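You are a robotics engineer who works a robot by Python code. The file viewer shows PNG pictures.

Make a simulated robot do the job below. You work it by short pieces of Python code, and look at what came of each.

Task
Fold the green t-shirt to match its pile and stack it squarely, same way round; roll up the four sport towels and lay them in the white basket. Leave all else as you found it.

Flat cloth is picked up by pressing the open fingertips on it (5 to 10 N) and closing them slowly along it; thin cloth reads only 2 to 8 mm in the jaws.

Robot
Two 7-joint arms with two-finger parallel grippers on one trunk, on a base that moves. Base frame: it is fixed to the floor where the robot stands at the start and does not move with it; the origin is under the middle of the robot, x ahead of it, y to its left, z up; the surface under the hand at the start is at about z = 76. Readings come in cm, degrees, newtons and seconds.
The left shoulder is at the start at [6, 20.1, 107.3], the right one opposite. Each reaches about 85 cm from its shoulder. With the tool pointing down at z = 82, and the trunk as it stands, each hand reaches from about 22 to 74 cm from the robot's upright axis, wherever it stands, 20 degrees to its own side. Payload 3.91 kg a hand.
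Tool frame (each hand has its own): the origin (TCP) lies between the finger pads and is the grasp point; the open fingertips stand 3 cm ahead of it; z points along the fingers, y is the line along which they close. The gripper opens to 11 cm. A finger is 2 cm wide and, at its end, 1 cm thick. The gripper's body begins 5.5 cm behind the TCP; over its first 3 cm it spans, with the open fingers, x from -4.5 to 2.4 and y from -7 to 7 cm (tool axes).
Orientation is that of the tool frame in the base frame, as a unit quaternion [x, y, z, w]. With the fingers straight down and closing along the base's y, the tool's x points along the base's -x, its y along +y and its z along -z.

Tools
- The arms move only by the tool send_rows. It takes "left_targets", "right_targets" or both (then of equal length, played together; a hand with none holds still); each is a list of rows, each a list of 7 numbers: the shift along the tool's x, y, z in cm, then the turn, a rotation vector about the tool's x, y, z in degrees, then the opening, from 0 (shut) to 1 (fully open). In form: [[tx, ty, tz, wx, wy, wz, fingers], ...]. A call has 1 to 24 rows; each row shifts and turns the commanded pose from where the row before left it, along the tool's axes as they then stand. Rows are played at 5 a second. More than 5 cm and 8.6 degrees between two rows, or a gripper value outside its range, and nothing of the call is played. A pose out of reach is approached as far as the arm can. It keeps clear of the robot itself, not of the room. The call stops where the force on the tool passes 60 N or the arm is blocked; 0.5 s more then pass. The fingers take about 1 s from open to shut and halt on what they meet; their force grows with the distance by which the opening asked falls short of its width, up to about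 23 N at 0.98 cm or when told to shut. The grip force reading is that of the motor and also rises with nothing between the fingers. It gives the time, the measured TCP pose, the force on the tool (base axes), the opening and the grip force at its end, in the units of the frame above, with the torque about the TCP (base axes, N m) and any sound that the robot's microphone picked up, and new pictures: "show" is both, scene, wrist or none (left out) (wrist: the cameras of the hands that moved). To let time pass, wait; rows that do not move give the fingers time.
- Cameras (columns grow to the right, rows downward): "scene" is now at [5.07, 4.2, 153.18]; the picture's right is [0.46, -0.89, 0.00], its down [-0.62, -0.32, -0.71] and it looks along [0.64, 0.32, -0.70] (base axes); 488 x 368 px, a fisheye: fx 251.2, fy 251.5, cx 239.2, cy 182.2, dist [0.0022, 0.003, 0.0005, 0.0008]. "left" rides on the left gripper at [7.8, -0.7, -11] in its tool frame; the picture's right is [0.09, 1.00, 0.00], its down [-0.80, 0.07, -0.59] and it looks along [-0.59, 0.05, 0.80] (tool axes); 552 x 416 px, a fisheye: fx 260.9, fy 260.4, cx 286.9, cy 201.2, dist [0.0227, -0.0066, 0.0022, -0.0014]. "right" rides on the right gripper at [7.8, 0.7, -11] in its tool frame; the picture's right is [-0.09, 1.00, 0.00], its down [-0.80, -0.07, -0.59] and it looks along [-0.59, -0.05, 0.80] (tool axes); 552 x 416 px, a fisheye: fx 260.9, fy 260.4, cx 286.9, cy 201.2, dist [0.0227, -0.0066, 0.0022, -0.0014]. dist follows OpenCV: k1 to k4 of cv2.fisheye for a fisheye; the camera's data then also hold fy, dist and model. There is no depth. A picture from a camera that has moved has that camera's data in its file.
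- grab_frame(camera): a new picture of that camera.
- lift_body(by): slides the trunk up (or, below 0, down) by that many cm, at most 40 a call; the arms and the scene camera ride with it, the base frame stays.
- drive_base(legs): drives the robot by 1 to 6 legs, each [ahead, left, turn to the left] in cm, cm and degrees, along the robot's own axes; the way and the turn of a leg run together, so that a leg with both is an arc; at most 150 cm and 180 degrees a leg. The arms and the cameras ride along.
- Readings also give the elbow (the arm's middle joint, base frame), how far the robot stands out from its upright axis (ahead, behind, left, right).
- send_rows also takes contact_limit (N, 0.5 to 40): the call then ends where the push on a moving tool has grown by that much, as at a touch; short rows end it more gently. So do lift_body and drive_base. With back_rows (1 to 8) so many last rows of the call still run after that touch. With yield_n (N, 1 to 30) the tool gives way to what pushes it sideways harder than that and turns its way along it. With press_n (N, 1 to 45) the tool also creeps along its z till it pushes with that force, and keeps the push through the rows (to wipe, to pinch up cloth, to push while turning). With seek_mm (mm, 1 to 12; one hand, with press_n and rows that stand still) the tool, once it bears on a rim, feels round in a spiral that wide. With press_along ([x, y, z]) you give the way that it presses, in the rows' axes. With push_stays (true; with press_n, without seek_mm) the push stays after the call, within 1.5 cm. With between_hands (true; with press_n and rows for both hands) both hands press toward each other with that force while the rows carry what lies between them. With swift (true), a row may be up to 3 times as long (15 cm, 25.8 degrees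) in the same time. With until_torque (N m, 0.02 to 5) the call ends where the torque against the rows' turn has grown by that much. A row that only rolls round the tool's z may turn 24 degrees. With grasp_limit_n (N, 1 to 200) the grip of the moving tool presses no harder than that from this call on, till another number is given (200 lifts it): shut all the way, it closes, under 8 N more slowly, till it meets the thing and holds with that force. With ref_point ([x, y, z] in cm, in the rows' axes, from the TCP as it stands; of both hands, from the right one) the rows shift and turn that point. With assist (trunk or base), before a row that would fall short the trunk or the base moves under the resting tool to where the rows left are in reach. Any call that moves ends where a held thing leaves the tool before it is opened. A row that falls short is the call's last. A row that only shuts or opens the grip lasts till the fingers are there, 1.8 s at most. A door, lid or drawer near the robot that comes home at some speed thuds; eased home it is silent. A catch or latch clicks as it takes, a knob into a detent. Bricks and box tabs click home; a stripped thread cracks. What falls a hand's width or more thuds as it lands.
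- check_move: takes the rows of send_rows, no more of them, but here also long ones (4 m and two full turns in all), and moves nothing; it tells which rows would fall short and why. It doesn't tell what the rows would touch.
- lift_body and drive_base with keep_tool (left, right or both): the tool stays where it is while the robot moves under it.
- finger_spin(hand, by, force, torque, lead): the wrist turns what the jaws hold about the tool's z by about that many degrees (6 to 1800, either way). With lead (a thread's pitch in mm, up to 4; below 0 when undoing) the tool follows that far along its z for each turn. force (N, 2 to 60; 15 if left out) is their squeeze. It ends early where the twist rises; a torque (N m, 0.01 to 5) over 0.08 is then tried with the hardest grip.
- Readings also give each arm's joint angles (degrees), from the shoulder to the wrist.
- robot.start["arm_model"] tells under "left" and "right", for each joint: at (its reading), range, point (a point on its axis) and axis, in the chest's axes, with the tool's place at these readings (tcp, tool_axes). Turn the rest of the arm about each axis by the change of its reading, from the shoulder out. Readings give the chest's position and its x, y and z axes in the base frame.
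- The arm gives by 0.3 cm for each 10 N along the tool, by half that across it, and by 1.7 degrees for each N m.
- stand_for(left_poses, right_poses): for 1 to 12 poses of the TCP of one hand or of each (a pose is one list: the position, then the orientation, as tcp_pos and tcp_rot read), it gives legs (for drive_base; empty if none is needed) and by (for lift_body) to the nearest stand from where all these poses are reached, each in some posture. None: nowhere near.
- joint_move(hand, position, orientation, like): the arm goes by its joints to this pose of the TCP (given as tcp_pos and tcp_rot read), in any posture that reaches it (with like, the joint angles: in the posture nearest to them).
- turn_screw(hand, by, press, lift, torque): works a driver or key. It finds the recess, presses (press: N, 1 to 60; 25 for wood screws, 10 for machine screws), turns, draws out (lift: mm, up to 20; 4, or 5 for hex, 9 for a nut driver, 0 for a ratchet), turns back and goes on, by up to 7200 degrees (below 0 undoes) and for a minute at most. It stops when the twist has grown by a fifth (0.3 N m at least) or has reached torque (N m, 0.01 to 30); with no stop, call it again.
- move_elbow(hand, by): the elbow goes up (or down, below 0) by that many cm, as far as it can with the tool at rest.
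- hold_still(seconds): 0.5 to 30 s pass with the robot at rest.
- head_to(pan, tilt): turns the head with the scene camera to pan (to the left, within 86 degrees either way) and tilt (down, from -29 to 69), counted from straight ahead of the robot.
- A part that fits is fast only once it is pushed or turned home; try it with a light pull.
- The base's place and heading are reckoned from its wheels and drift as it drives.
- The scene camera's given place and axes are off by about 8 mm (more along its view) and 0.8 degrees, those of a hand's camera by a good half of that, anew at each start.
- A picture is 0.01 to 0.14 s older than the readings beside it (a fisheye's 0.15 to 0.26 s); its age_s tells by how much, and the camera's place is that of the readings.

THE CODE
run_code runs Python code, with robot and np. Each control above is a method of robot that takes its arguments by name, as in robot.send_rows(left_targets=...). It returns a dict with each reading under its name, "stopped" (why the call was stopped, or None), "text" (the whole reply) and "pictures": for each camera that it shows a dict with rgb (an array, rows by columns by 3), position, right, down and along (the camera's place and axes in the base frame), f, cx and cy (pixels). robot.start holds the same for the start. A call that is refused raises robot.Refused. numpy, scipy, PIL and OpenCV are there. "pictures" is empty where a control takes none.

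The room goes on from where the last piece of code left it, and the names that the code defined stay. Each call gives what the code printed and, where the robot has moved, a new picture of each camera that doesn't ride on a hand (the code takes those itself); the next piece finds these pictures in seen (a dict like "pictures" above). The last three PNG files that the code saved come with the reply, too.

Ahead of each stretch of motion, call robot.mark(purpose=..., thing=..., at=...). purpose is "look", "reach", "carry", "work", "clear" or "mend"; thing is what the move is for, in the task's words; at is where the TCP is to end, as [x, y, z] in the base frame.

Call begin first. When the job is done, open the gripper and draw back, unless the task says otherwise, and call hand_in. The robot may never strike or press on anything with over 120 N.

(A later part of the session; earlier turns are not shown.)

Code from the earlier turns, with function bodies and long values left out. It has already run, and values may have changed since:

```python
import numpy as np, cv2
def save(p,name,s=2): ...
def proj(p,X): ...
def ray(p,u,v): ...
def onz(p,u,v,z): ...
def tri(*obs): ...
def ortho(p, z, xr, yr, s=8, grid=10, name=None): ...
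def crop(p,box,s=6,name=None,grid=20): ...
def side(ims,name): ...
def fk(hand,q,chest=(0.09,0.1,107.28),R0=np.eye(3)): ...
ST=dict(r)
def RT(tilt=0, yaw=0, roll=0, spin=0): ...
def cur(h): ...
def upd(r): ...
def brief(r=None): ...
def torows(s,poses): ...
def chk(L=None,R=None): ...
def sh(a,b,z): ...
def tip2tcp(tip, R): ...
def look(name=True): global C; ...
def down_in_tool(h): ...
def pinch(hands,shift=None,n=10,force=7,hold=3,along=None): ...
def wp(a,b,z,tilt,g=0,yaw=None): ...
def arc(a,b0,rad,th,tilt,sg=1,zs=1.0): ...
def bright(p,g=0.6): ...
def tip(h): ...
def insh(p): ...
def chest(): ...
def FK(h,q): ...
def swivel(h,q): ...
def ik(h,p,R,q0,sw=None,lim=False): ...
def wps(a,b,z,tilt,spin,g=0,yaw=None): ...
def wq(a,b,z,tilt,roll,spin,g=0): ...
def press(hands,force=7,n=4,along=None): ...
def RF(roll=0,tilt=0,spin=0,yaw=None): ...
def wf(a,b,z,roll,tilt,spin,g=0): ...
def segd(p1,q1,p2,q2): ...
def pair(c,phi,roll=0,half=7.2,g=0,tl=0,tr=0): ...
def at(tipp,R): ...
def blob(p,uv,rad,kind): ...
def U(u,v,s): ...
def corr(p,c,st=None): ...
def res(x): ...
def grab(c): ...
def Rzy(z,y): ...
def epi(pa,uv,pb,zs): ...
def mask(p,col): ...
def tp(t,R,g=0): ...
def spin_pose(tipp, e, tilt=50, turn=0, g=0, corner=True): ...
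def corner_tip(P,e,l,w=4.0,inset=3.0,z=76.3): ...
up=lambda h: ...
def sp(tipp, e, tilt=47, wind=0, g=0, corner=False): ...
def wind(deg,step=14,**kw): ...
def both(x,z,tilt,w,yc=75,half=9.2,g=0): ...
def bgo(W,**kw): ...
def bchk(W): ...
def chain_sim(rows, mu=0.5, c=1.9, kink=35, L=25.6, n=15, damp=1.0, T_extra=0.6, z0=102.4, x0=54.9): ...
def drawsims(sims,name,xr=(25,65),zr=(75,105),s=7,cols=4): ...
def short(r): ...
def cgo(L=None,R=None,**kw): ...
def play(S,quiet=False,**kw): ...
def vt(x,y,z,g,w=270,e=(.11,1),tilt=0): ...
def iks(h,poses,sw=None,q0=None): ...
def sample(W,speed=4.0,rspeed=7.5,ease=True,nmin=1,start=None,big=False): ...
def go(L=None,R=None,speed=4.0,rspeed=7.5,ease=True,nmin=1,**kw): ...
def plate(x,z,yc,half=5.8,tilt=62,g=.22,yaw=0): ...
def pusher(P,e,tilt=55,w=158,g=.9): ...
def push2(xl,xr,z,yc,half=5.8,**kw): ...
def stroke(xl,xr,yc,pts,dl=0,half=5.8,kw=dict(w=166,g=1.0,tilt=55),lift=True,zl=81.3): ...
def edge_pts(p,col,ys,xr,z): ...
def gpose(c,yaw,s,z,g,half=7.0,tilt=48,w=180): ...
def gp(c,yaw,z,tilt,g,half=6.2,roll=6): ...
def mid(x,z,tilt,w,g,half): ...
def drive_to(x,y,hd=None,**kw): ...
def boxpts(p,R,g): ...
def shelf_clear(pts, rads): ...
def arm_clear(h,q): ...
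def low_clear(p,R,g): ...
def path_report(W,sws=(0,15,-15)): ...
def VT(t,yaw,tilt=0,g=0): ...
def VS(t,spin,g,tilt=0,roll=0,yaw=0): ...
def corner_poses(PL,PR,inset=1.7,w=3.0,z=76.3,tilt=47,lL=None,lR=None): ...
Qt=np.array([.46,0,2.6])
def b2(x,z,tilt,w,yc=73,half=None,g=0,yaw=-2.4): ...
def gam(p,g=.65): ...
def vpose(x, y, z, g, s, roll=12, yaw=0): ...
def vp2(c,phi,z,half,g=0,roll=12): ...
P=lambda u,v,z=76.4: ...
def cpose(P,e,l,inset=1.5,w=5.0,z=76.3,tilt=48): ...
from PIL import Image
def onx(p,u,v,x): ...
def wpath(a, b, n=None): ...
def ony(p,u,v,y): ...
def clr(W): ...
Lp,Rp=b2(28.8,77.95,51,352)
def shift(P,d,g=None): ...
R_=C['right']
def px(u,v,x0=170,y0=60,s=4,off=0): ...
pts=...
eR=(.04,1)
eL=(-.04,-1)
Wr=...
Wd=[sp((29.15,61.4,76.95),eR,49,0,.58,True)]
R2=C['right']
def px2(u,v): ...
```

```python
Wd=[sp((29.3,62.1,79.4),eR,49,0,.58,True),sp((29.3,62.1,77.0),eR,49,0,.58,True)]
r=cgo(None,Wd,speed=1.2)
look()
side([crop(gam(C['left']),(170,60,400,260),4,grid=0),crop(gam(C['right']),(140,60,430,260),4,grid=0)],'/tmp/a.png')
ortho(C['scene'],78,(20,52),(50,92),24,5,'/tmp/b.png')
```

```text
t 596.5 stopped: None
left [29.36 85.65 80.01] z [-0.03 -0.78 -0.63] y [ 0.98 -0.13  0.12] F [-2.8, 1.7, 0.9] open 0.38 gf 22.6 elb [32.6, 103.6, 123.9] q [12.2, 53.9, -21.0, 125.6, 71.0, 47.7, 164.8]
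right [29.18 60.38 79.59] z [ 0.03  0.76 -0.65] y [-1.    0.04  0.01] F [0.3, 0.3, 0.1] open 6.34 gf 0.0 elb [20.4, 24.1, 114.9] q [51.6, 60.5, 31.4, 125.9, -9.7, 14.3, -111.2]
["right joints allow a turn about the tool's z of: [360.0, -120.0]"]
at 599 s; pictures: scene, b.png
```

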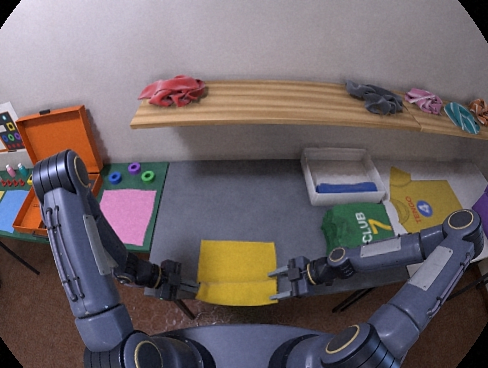

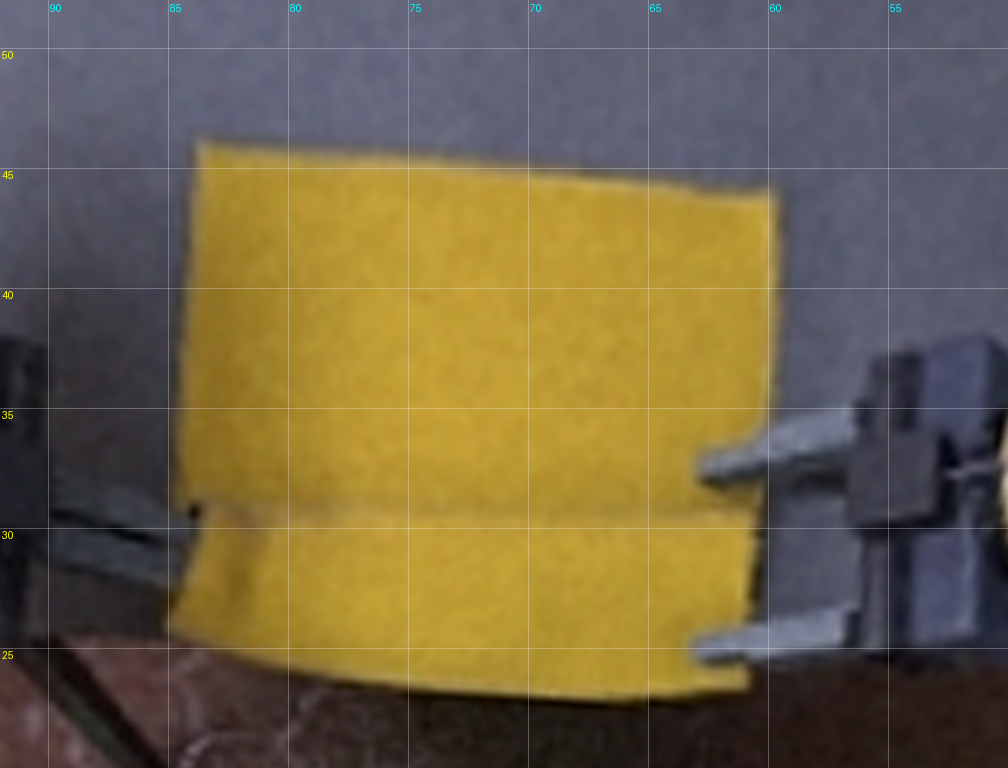

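View /tmp/a.png

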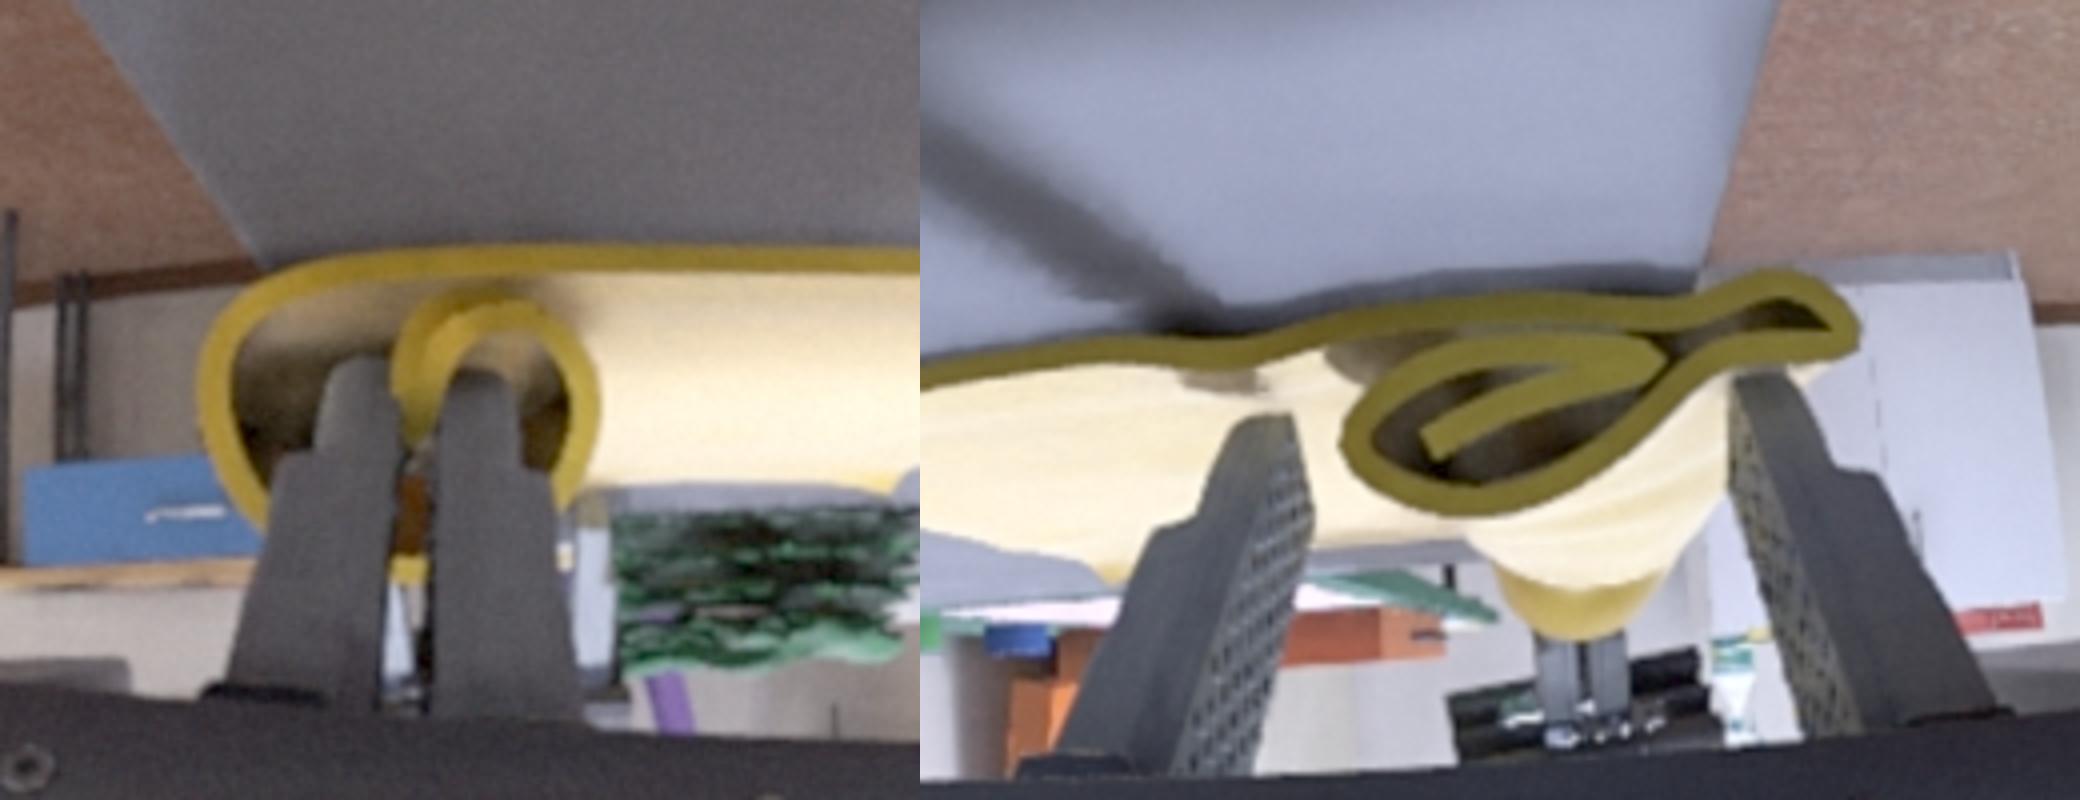

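```python
P=Wd[-1]
S={'right':[shift(P,(0,0,0),g) for g in (.47,.36,.25,.15)]+[shift(P,(0,0,0),0)]*3}
r=play(S)
look()
def ends(name='/tmp/a.png',box=(150,70,420,270)):
    side([crop(gam(C['left']),box,3,grid=0).resize((945,700),Image.BICUBIC),crop(gam(C['right']),box,3,grid=0).resize((945,700),Image.BICUBIC)],name)
ends()
ortho(C['scene'],78,(20,52),(50,92),24,5,'/tmp/b.png')
```

```text
t 603.1 stopped: None
left [29.35 85.63 79.99] z [-0.03 -0.78 -0.63] y [ 0.98 -0.13  0.12] F [-2.9, 0.3, 0.8] open 0.38 gf 22.9 elb [32.6, 103.6, 123.9] q [12.2, 54.0, -20.9, 125.5, 71.0, 47.7, 164.7]
right [29.25 60.51 79.81] z [ 0.02  0.75 -0.66] y [-1.    0.03  0.  ] F [-0.6, 3.1, 5.8] open 0.83 gf 23.3 elb [20.6, 24.3, 115.3] q [51.0, 60.1, 31.4, 125.9, -9.7, 14.4, -110.9]
["right joints allow a turn about the tool's z of: [360.0, -120.0]"]
at 603 s; pictures: scene, a.png, b.png
```

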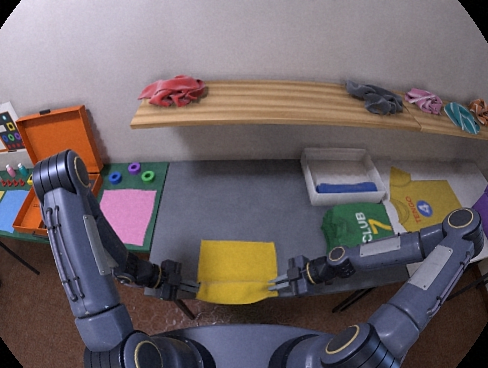

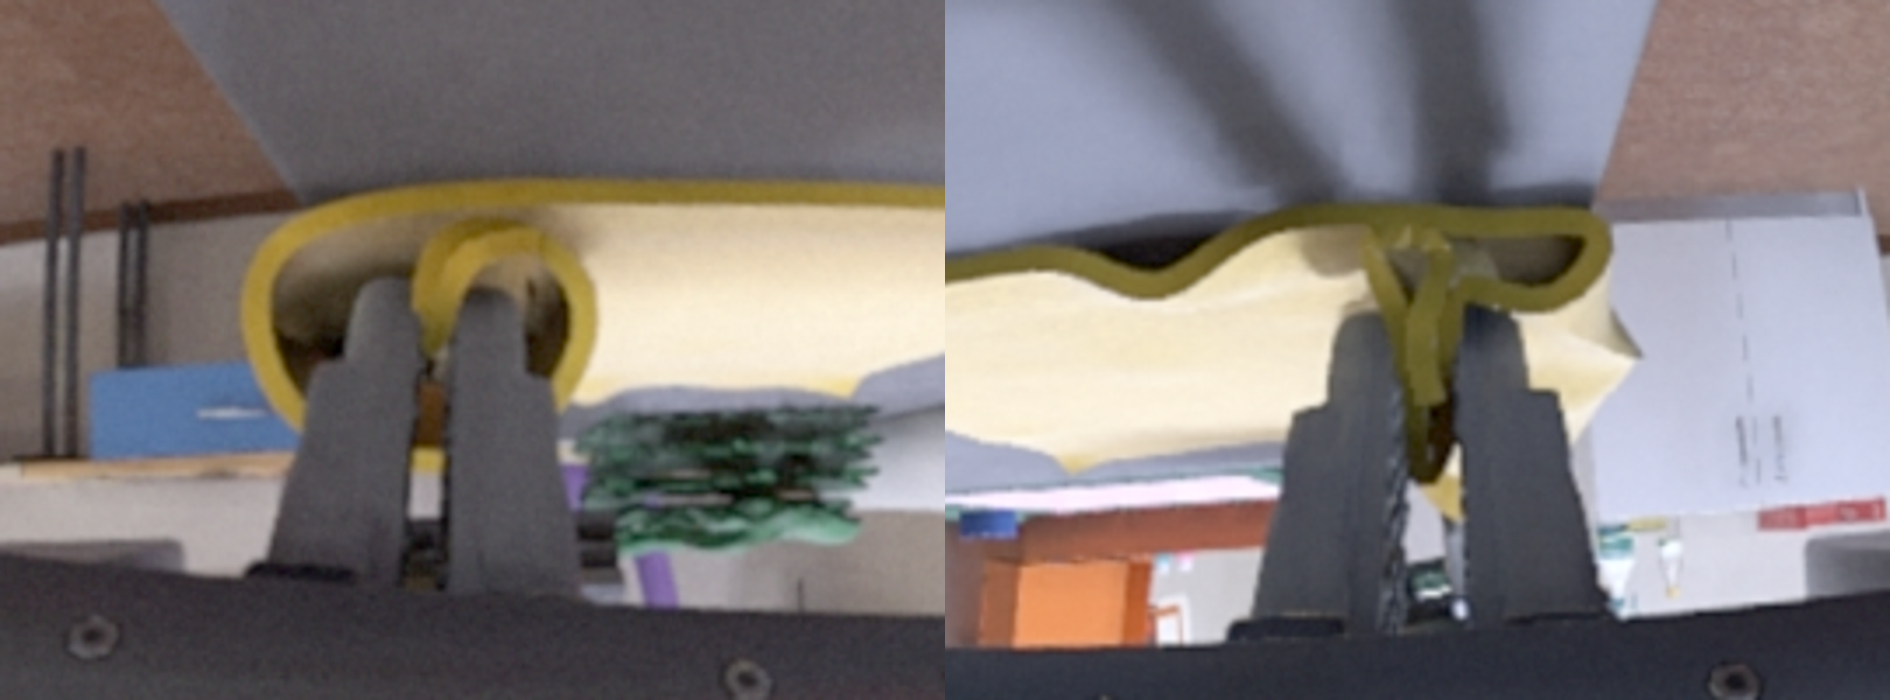

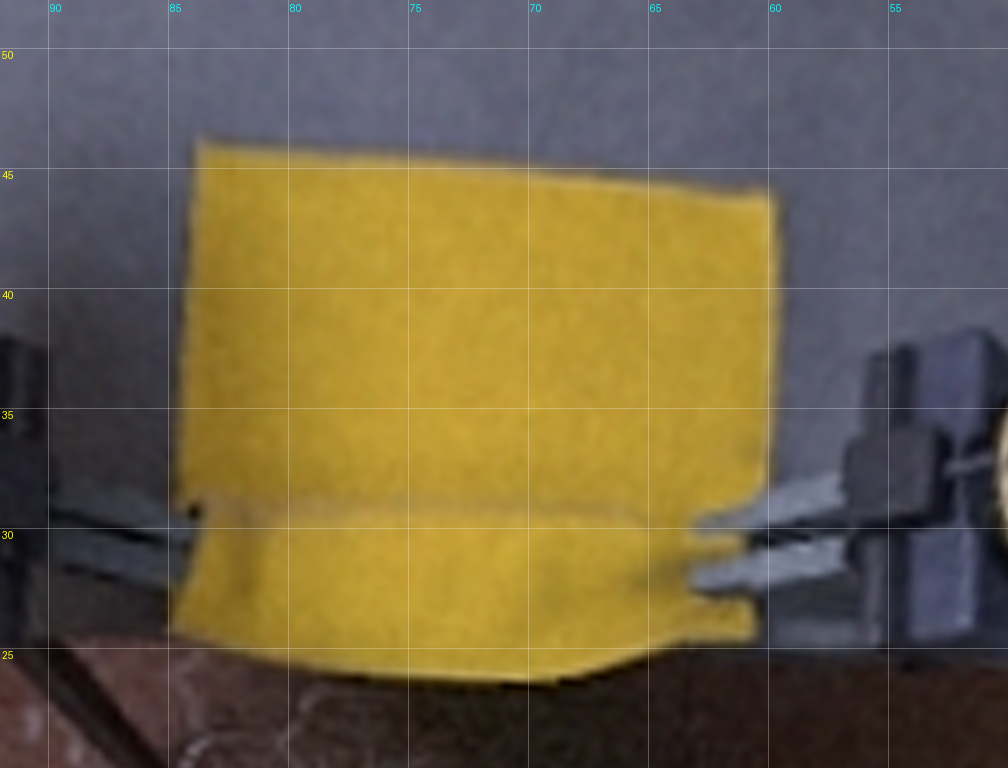

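```python
robot.mark(purpose='reach',thing='yellow sport towel: left end of the core',at=[30.3,85.0,79.6])
S={'left':[shift(Lp,(0,0,0),.13),shift(Lp,(0,0,0),.13),shift(Lp,(.03,.8,0),.13),shift(Lp,(.08,2,.1),.13),shift(Lp,(.14,3.4,.6),.13),shift(Lp,(.2,4.6,1.8),.2),shift(Lp,(.2,5.2,3.2),.3)]}
r=play(S,quiet=True)
look(); L1=C['left']
Wl=[sp((29.5,88.8,82.3),eL,51,270,.4),sp((29.8,88.8,82.6),eL,51,180,.5),sp((30.0,88.4,82.8),eL,50,90,.57),sp((30.1,86.0,82.4),eL,50,25,.58),sp((30.15,84.0,80.6),eL,49,0,.58,True)]
r=cgo(Wl,None,rspeed=21,speed=4)
look(); L2=C['left']
side([crop(gam(L1),(170,60,400,260),4,grid=0),crop(gam(L2),(170,60,430,260),4,grid=0)],'/tmp/a.png')
ortho(C['scene'],78,(20,52),(50,92),24,5,'/tmp/b.png')
```

```text
t 609.1 stopped: None
left [30.3  85.61 83.23] z [-0.03 -0.75 -0.66] y [ 1.   -0.05  0.  ] F [-2.6, 1.8, -0.1] open 6.4 gf 0.0 elb [19.0, 122.0, 116.7] q [63.7, 55.5, 42.9, 127.5, -23.5, 24.1, -98.0]
right [29.24 60.52 79.83] z [ 0.03  0.75 -0.66] y [-1.    0.04  0.  ] F [-0.8, 1.4, 5.0] open 0.8 gf 23.1 elb [20.6, 24.3, 115.3] q [51.1, 60.0, 31.4, 126.2, -9.8, 14.0, -110.9]
["left joints allow a turn about the tool's z of: [110.0, -350.0]"]
at 609 s; pictures: scene, a.png, b.png
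```

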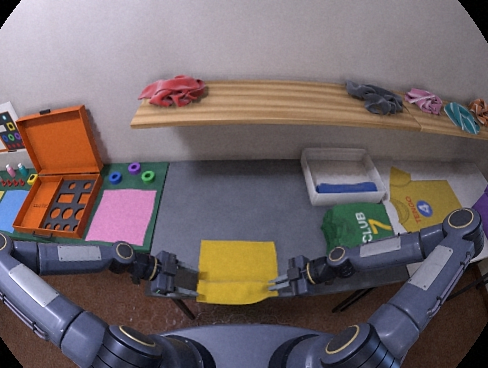

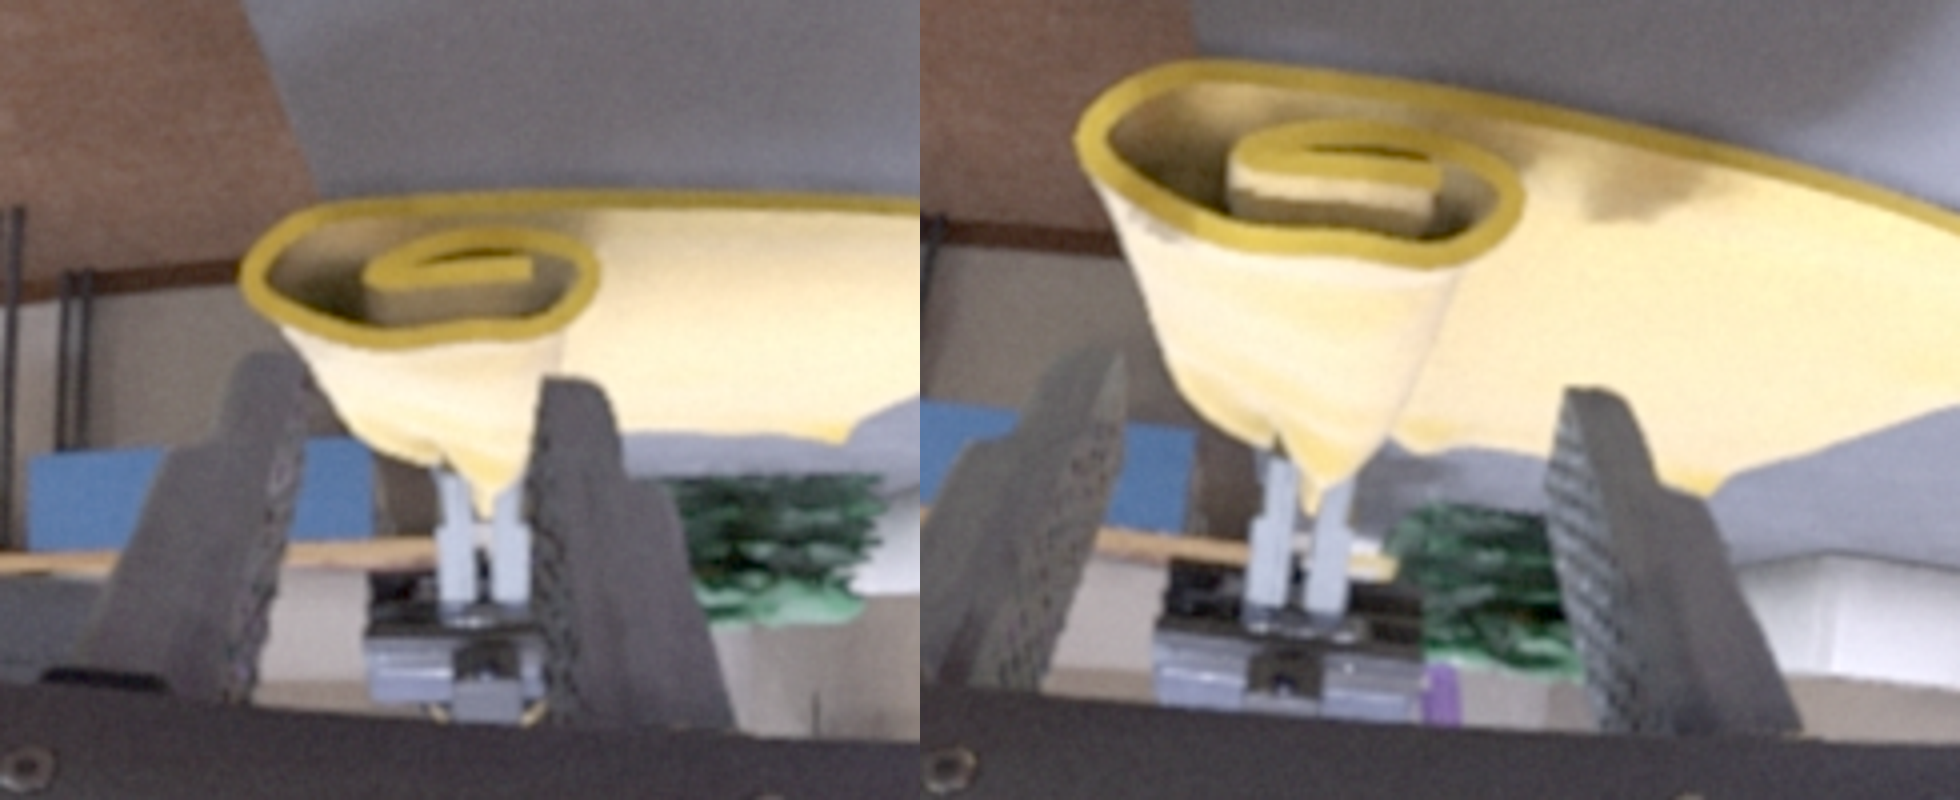

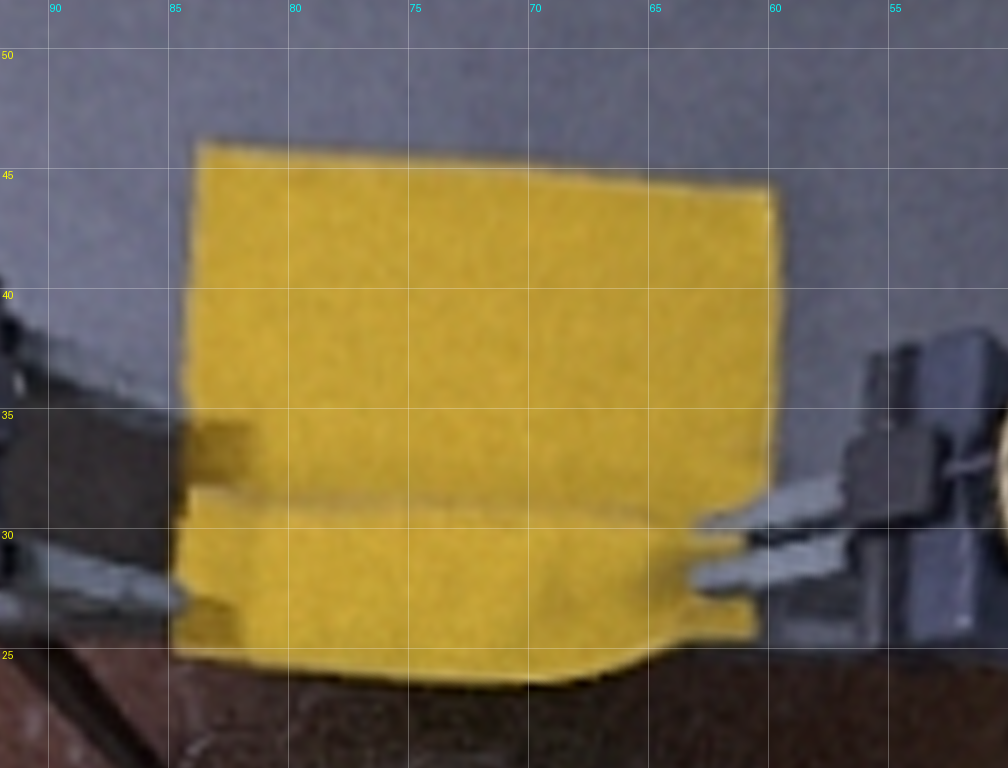

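```python
for k,a,b in [('front',(600,272),(1524,200)),('hem',(530,268),(1438,172)),('back',(240,280),(1076,135)),('crease',(362,280),(1230,160))]:
    X,e=tri((L1,*px(*a)),(L2,*px(*b,off=920))); print(k,X.round(1),np.round(e,2))
print(tip('left'))
```

```text
front [32.5 83.4 77.1] [0.09 0.09]
hem [31.  84.7 77.4] [0.08 0.08]
back [25.6 85.4 77.5] [0.19 0.19]
crease [27.8 84.8 77.5] [0.16 0.16]
[30.23 83.93 80.58]
at 609 s; pictures: none, as the robot has not moved
```

```python
Wd=[sp((29.8,83.1,79.4),eL,49,0,.58,True),sp((29.8,83.1,77.0),eL,49,0,.58,True)]
r=cgo(Wd,None,speed=1.2,quiet=True)
look(); L1=C['left']
P=Wd[-1]
S={'left':[shift(P,(0,0,0),g) for g in (.47,.36,.25,.15)]+[shift(P,(0,0,0),0)]*3}
r=play(S)
look()
side([crop(gam(L1),(170,60,420,260),4,grid=0),crop(gam(C['left']),(170,60,400,260),4,grid=0)],'/tmp/a.png')
ortho(C['scene'],78,(20,52),(50,92),24,5,'/tmp/b.png')
```

```text
t 617.8 stopped: None
left [29.86 84.76 79.74] z [-0.03 -0.76 -0.65] y [ 1.   -0.04 -0.01] F [-2.7, 0.1, 2.8] open 1.09 gf 21.8 elb [20.9, 121.9, 113.6] q [61.3, 61.2, 37.3, 125.7, -26.6, 19.7, -98.5]
right [29.23 60.52 79.83] z [ 0.03  0.75 -0.66] y [-1.    0.04 -0.  ] F [-0.6, 1.4, 5.1] open 0.8 gf 22.9 elb [20.6, 24.3, 115.3] q [51.1, 60.0, 31.5, 126.2, -9.8, 14.0, -110.9]
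["left joints allow a turn about the tool's z of: [110.0, -360.0]"]
at 618 s; pictures: scene, a.png, b.png
```

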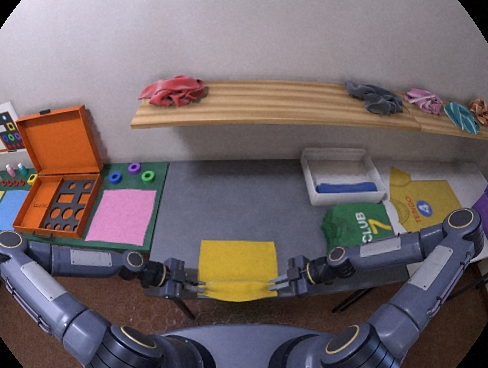

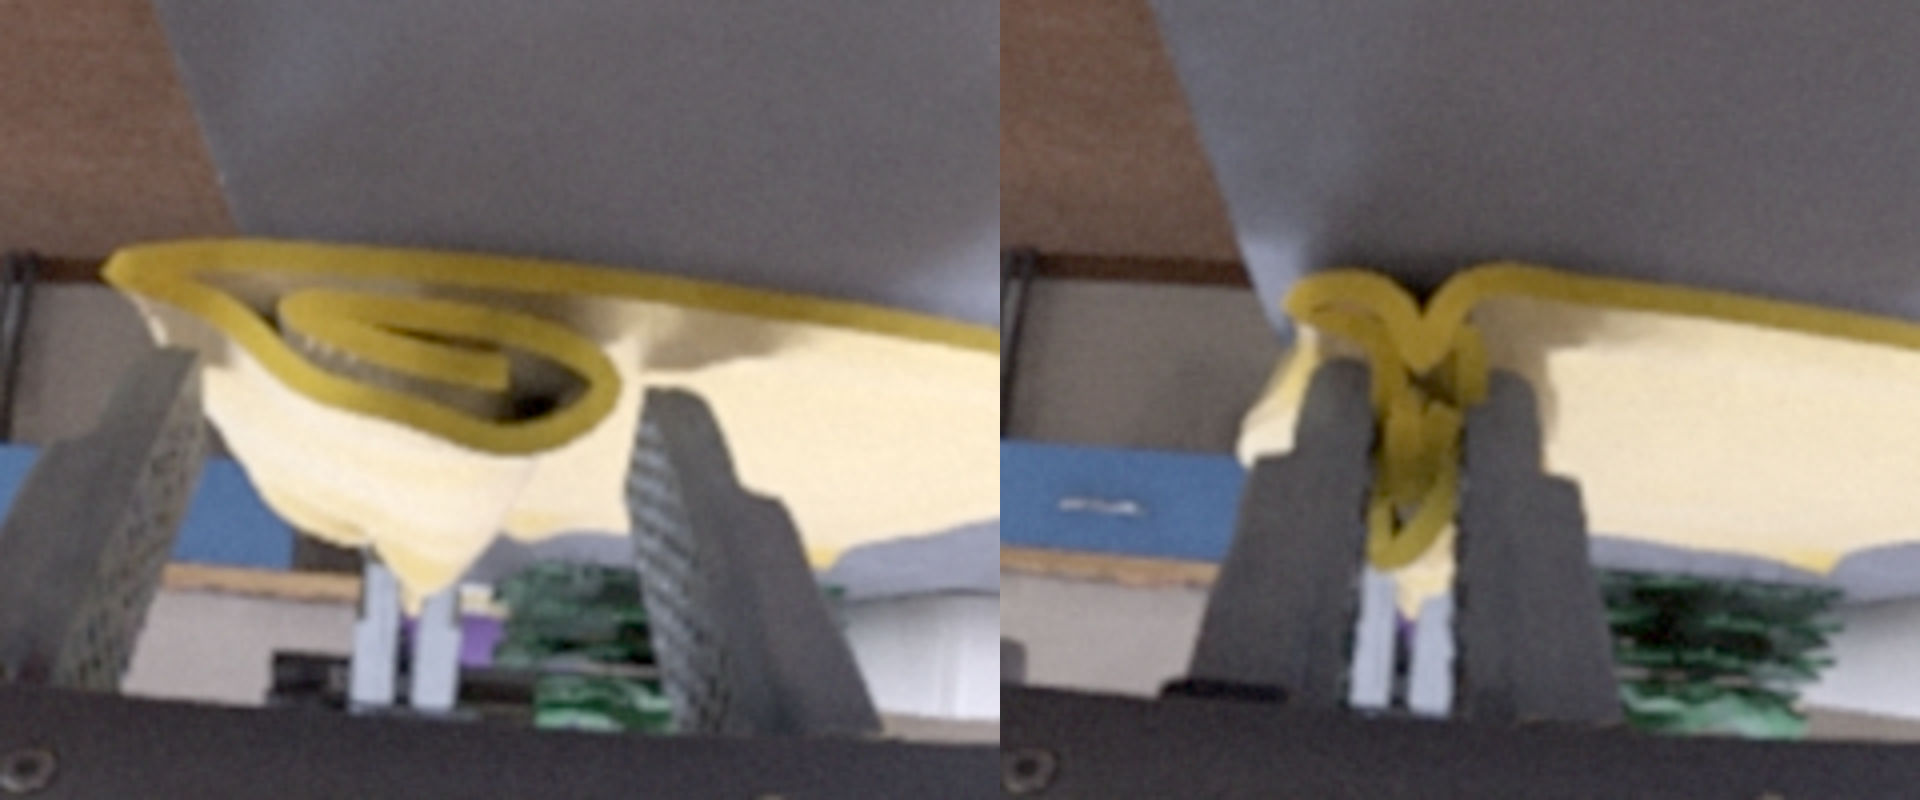

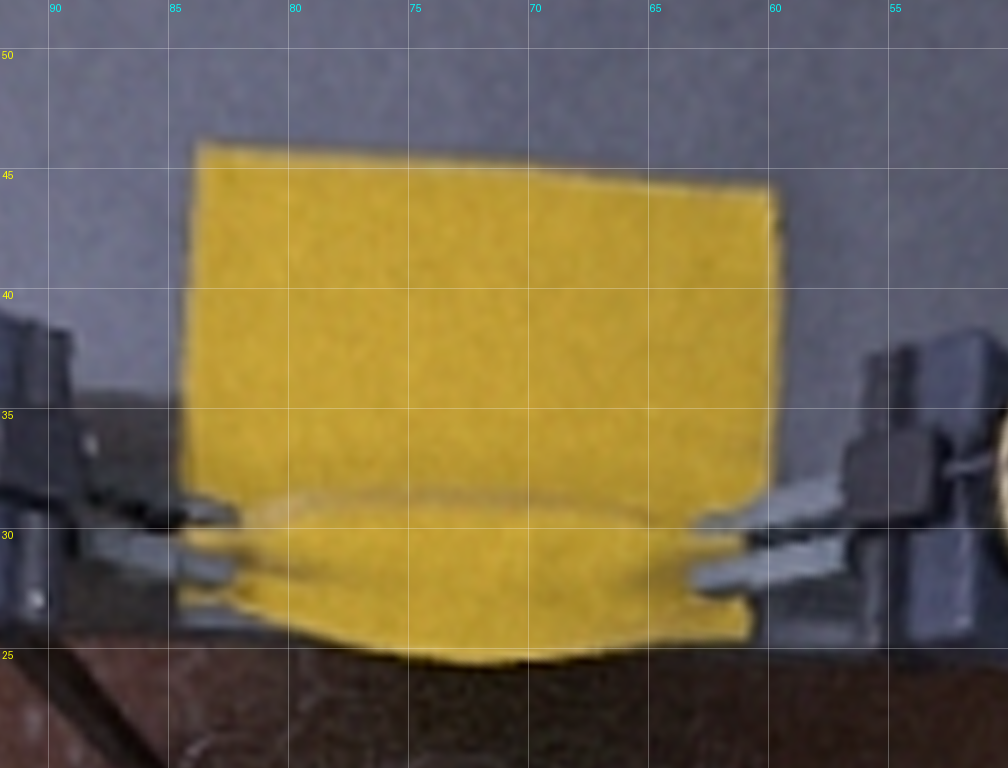

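```python
def pp(h):
    p,R,g=cur(h); return p+R.apply(Qt)
print(pp('left').round(2),pp('right').round(2))
robot.mark(purpose='work',thing='yellow sport towel: wind the second turn',at=[35,85,96])
W=[b2(30.0,82,54,0,72.65,10.3,yaw=-1.6),b2(32,89,68,0,72.65,10.0,yaw=-2),b2(34.5,96,82,0,72.65,9.7)]
r=bgo(W,speed=2.5,rspeed=5)
look()
side([Image.fromarray(gam(C['left'])['rgb']).resize((828,624),Image.LANCZOS),Image.fromarray(gam(C['right'])['rgb']).resize((828,624),Image.LANCZOS)],'/tmp/a.png')
crop(C['scene'],(150,170,320,310),6,'/tmp/b.png',grid=0)
```

```text
[29.79 83.09 77.69] [29.3  62.18 77.77]
t 620.1 stopped: None
left [35.03 84.75 96.76] z [-0.04 -0.99 -0.15] y [ 1.   -0.04  0.  ] F [-3.9, 2.1, -0.3] open 1.02 gf 20.6 elb [13.6, 125.3, 108.3] q [77.6, 68.6, 69.0, 117.8, -4.3, 49.1, -103.4]
right [34.04 60.39 96.69] z [ 0.04  0.99 -0.14] y [-1.    0.04 -0.  ] F [-0.6, 0.8, -1.1] open 0.74 gf 21.3 elb [12.6, 20.2, 112.3] q [69.3, 62.5, 60.3, 119.4, 9.9, 44.2, -116.2]
["left joints allow a turn about the tool's z of: [120.0, -330.0]", "right joints allow a turn about the tool's z of: [340.0, -120.0]"]
at 622 s; pictures: scene, a.png, b.png
```

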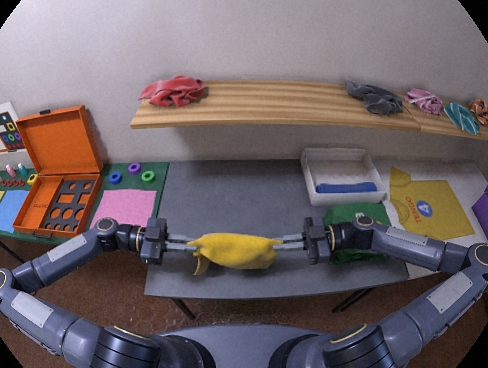

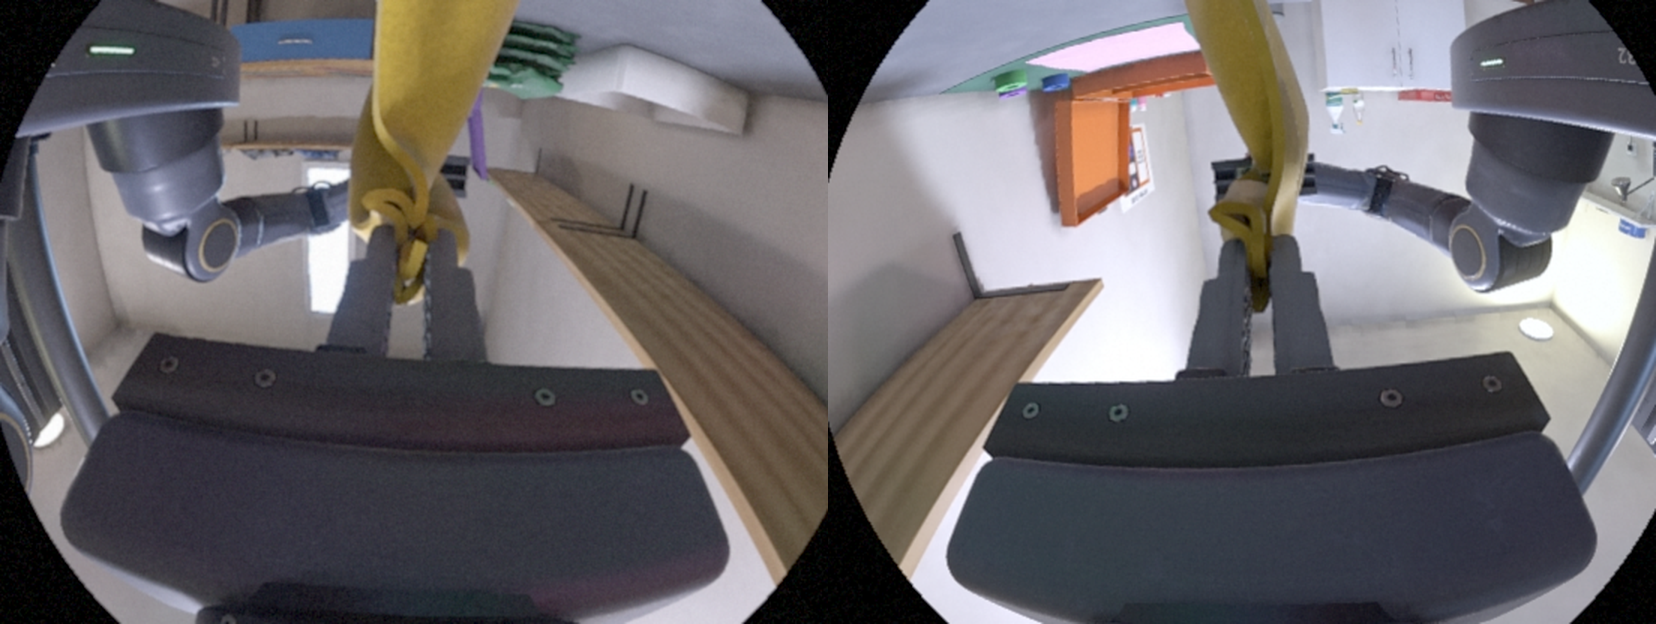

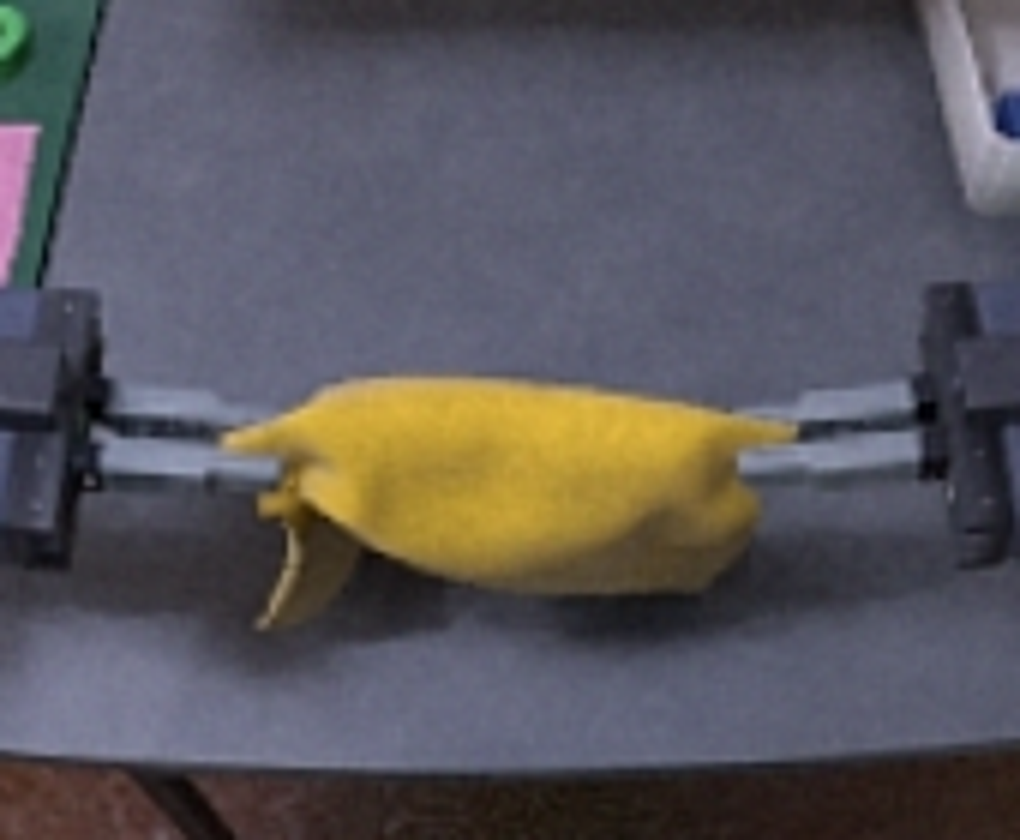

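```python
look()
side([crop(gam(C['left']),(220,50,340,220),6,grid=0),crop(gam(C['right']),(220,50,340,220),6,grid=0)],'/tmp/a.png')
```

```text
at 623 s; pictures: a.png
```

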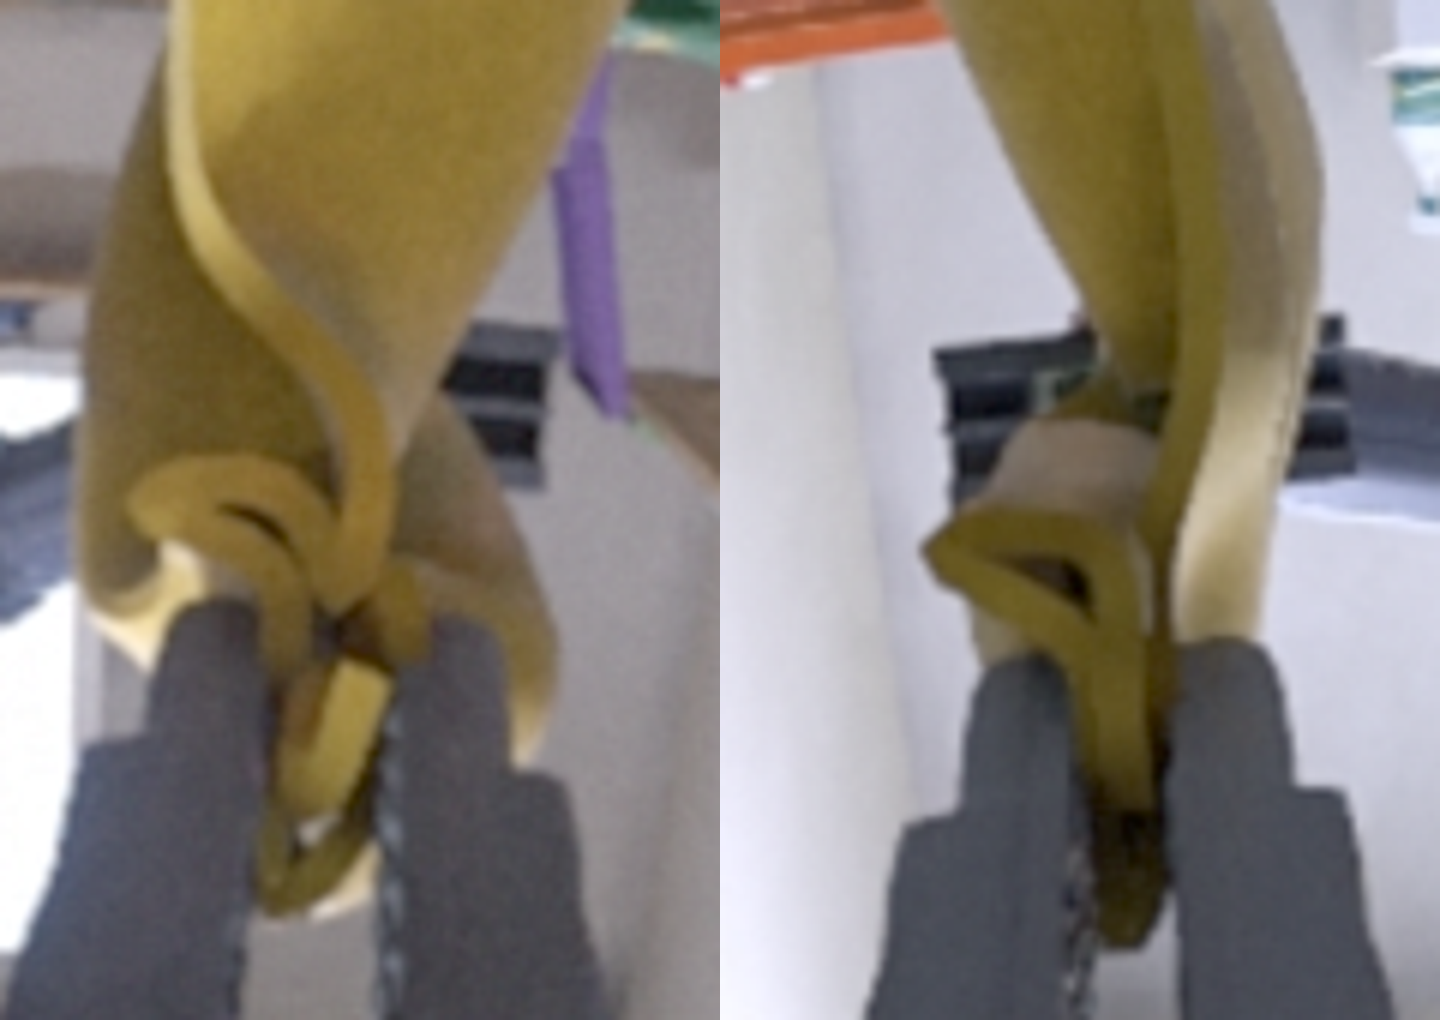

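```python
W=wpath((34.5,96,82,0,72.65,9.7),(35.5,99,86,85,72.65,9.7),2)
r=bgo(W,rspeed=8.4,quiet=True)
look(); L1=C['left']
robot.mark(purpose='mend',thing='yellow sport towel: free a caught pleat',at=np.round(cur('left')[0],1).tolist())
P=W[-1][0]
r=play({'left':[shift(P,(0,0,0),.16)]*2})
look()
side([crop(gam(L1),(200,50,350,220),5,grid=0),crop(gam(C['left']),(200,50,350,220),5,grid=0)],'/tmp/a.png')
crop(C['scene'],(150,170,320,310),6,'/tmp/b.png',grid=0)
```

```text
t 628.5 stopped: None
left [36.51 84.84 99.17] z [-0.05 -1.   -0.07] y [ 0.09  0.06 -0.99] F [-4.1, 2.0, -0.1] open 1.79 gf 0.3 elb [17.5, 122.3, 117.8] q [66.4, 53.2, 52.6, 115.0, 25.9, 56.5, -43.2]
right [35.41 60.36 99.21] z [ 0.04  1.   -0.07] y [-0.09  0.07  0.99] F [-0.6, 0.5, -1.3] open 0.74 gf 21.4 elb [16.3, 24.0, 120.5] q [56.6, 49.5, 44.2, 117.1, 36.8, 54.9, -52.3]
["left joints allow a turn about the tool's z of: [200.0, -240.0]"]
at 630 s; pictures: scene, a.png, b.png
```

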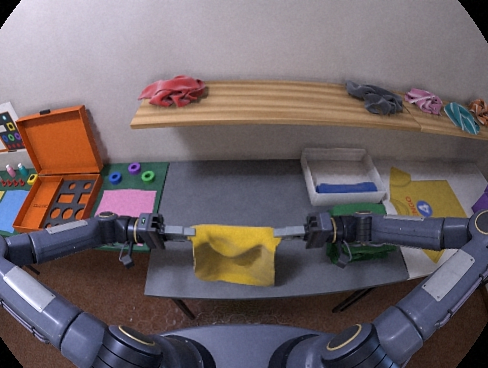

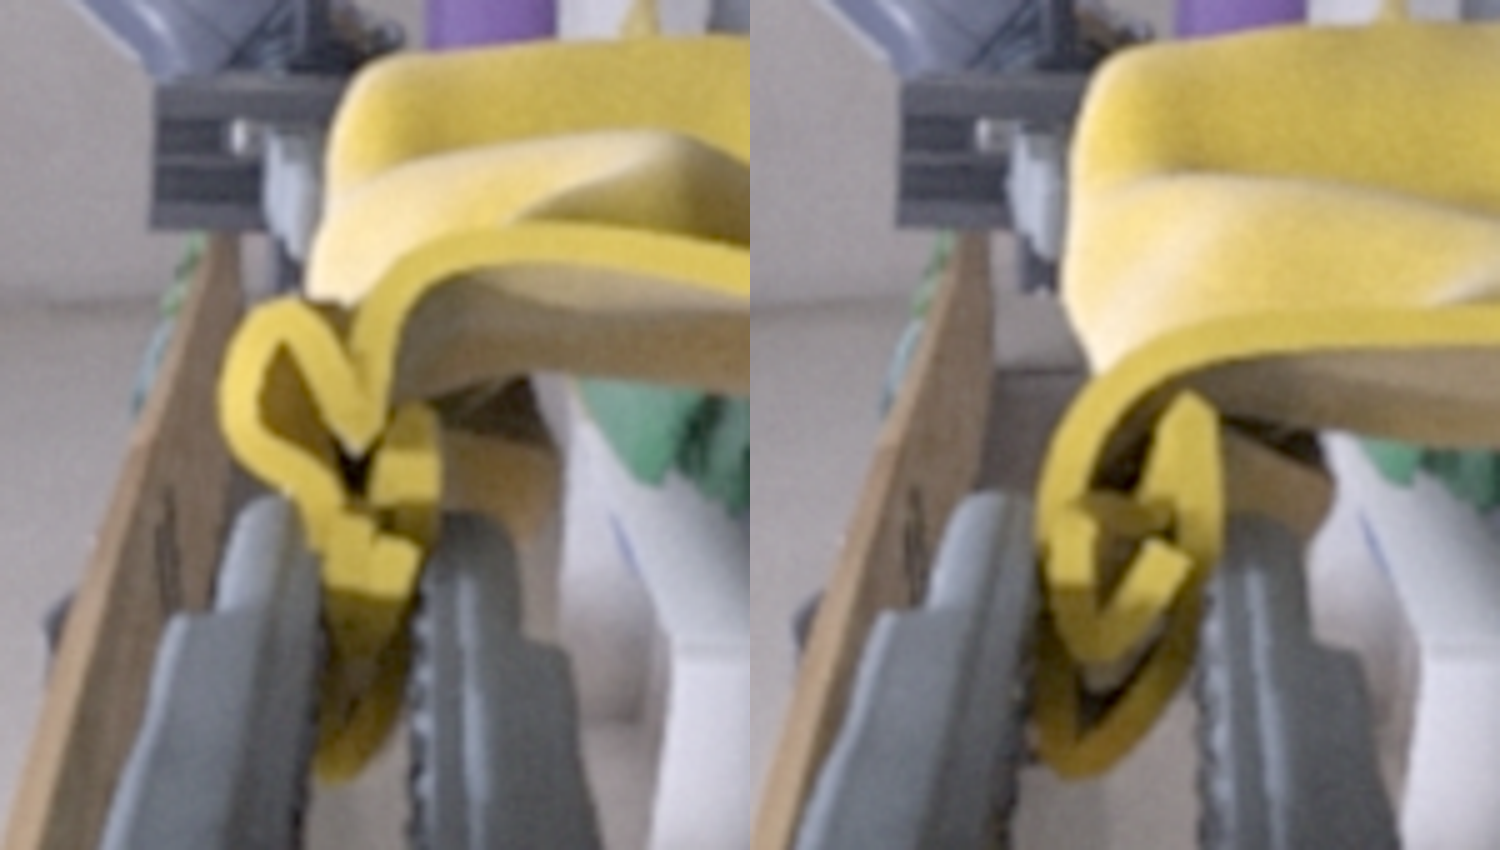

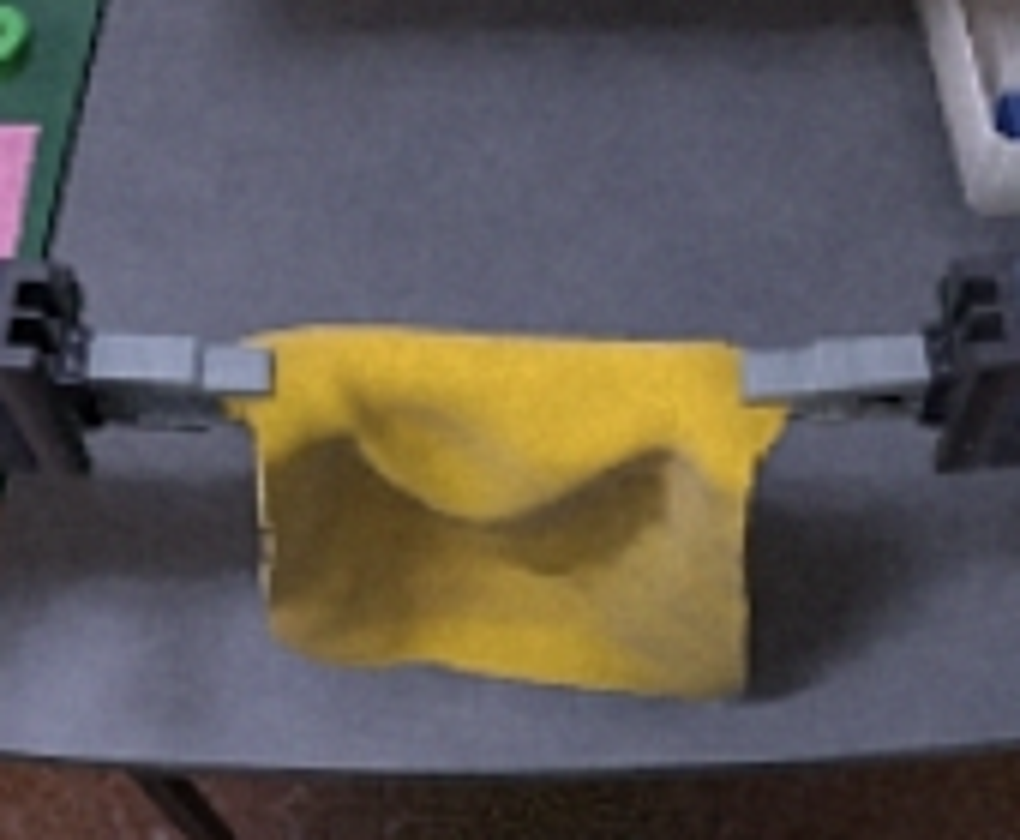

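```python
r=play({'left':[shift(P,(0,0,0),0)]*2},quiet=True); print(ST['left_opening'],ST['left_grasp_force'])
robot.mark(purpose='work',thing='yellow sport towel: wind the second turn',at=[37,85,99])
W=wpath((35.5,99,86,85,72.65,9.7),(36.5,99,88,190,72.65,10.1),3)
r=bgo(W,rspeed=8.4)
look()
side([crop(gam(C['left']),(200,40,370,220),5,grid=0),crop(gam(C['right']),(200,40,370,220),5,grid=0)],'/tmp/a.png')
crop(C['scene'],(150,170,320,310),6,'/tmp/b.png',grid=0)
```

```text
0.93 22.9
t 635.6 stopped: None
left [36.99 85.28 98.64] z [-0.04 -1.   -0.03] y [-0.99  0.04  0.16] F [-4.4, 0.6, -0.1] open 0.86 gf 22.5 elb [22.0, 116.7, 124.0] q [48.6, 44.1, 26.7, 113.2, 44.7, 69.2, 43.0]
right [35.91 59.96 98.64] z [ 0.04  1.   -0.04] y [ 0.98 -0.05 -0.18] F [-0.8, 2.4, -1.3] open 0.7 gf 20.8 elb [20.4, 29.2, 125.1] q [39.5, 43.7, 20.8, 115.4, 51.6, 67.7, 39.1]
["left joints allow a turn about the tool's z of: [300.0, -140.0]", "right joints allow a turn about the tool's z of: [140.0, -300.0]"]
at 638 s; pictures: scene, a.png, b.png
```

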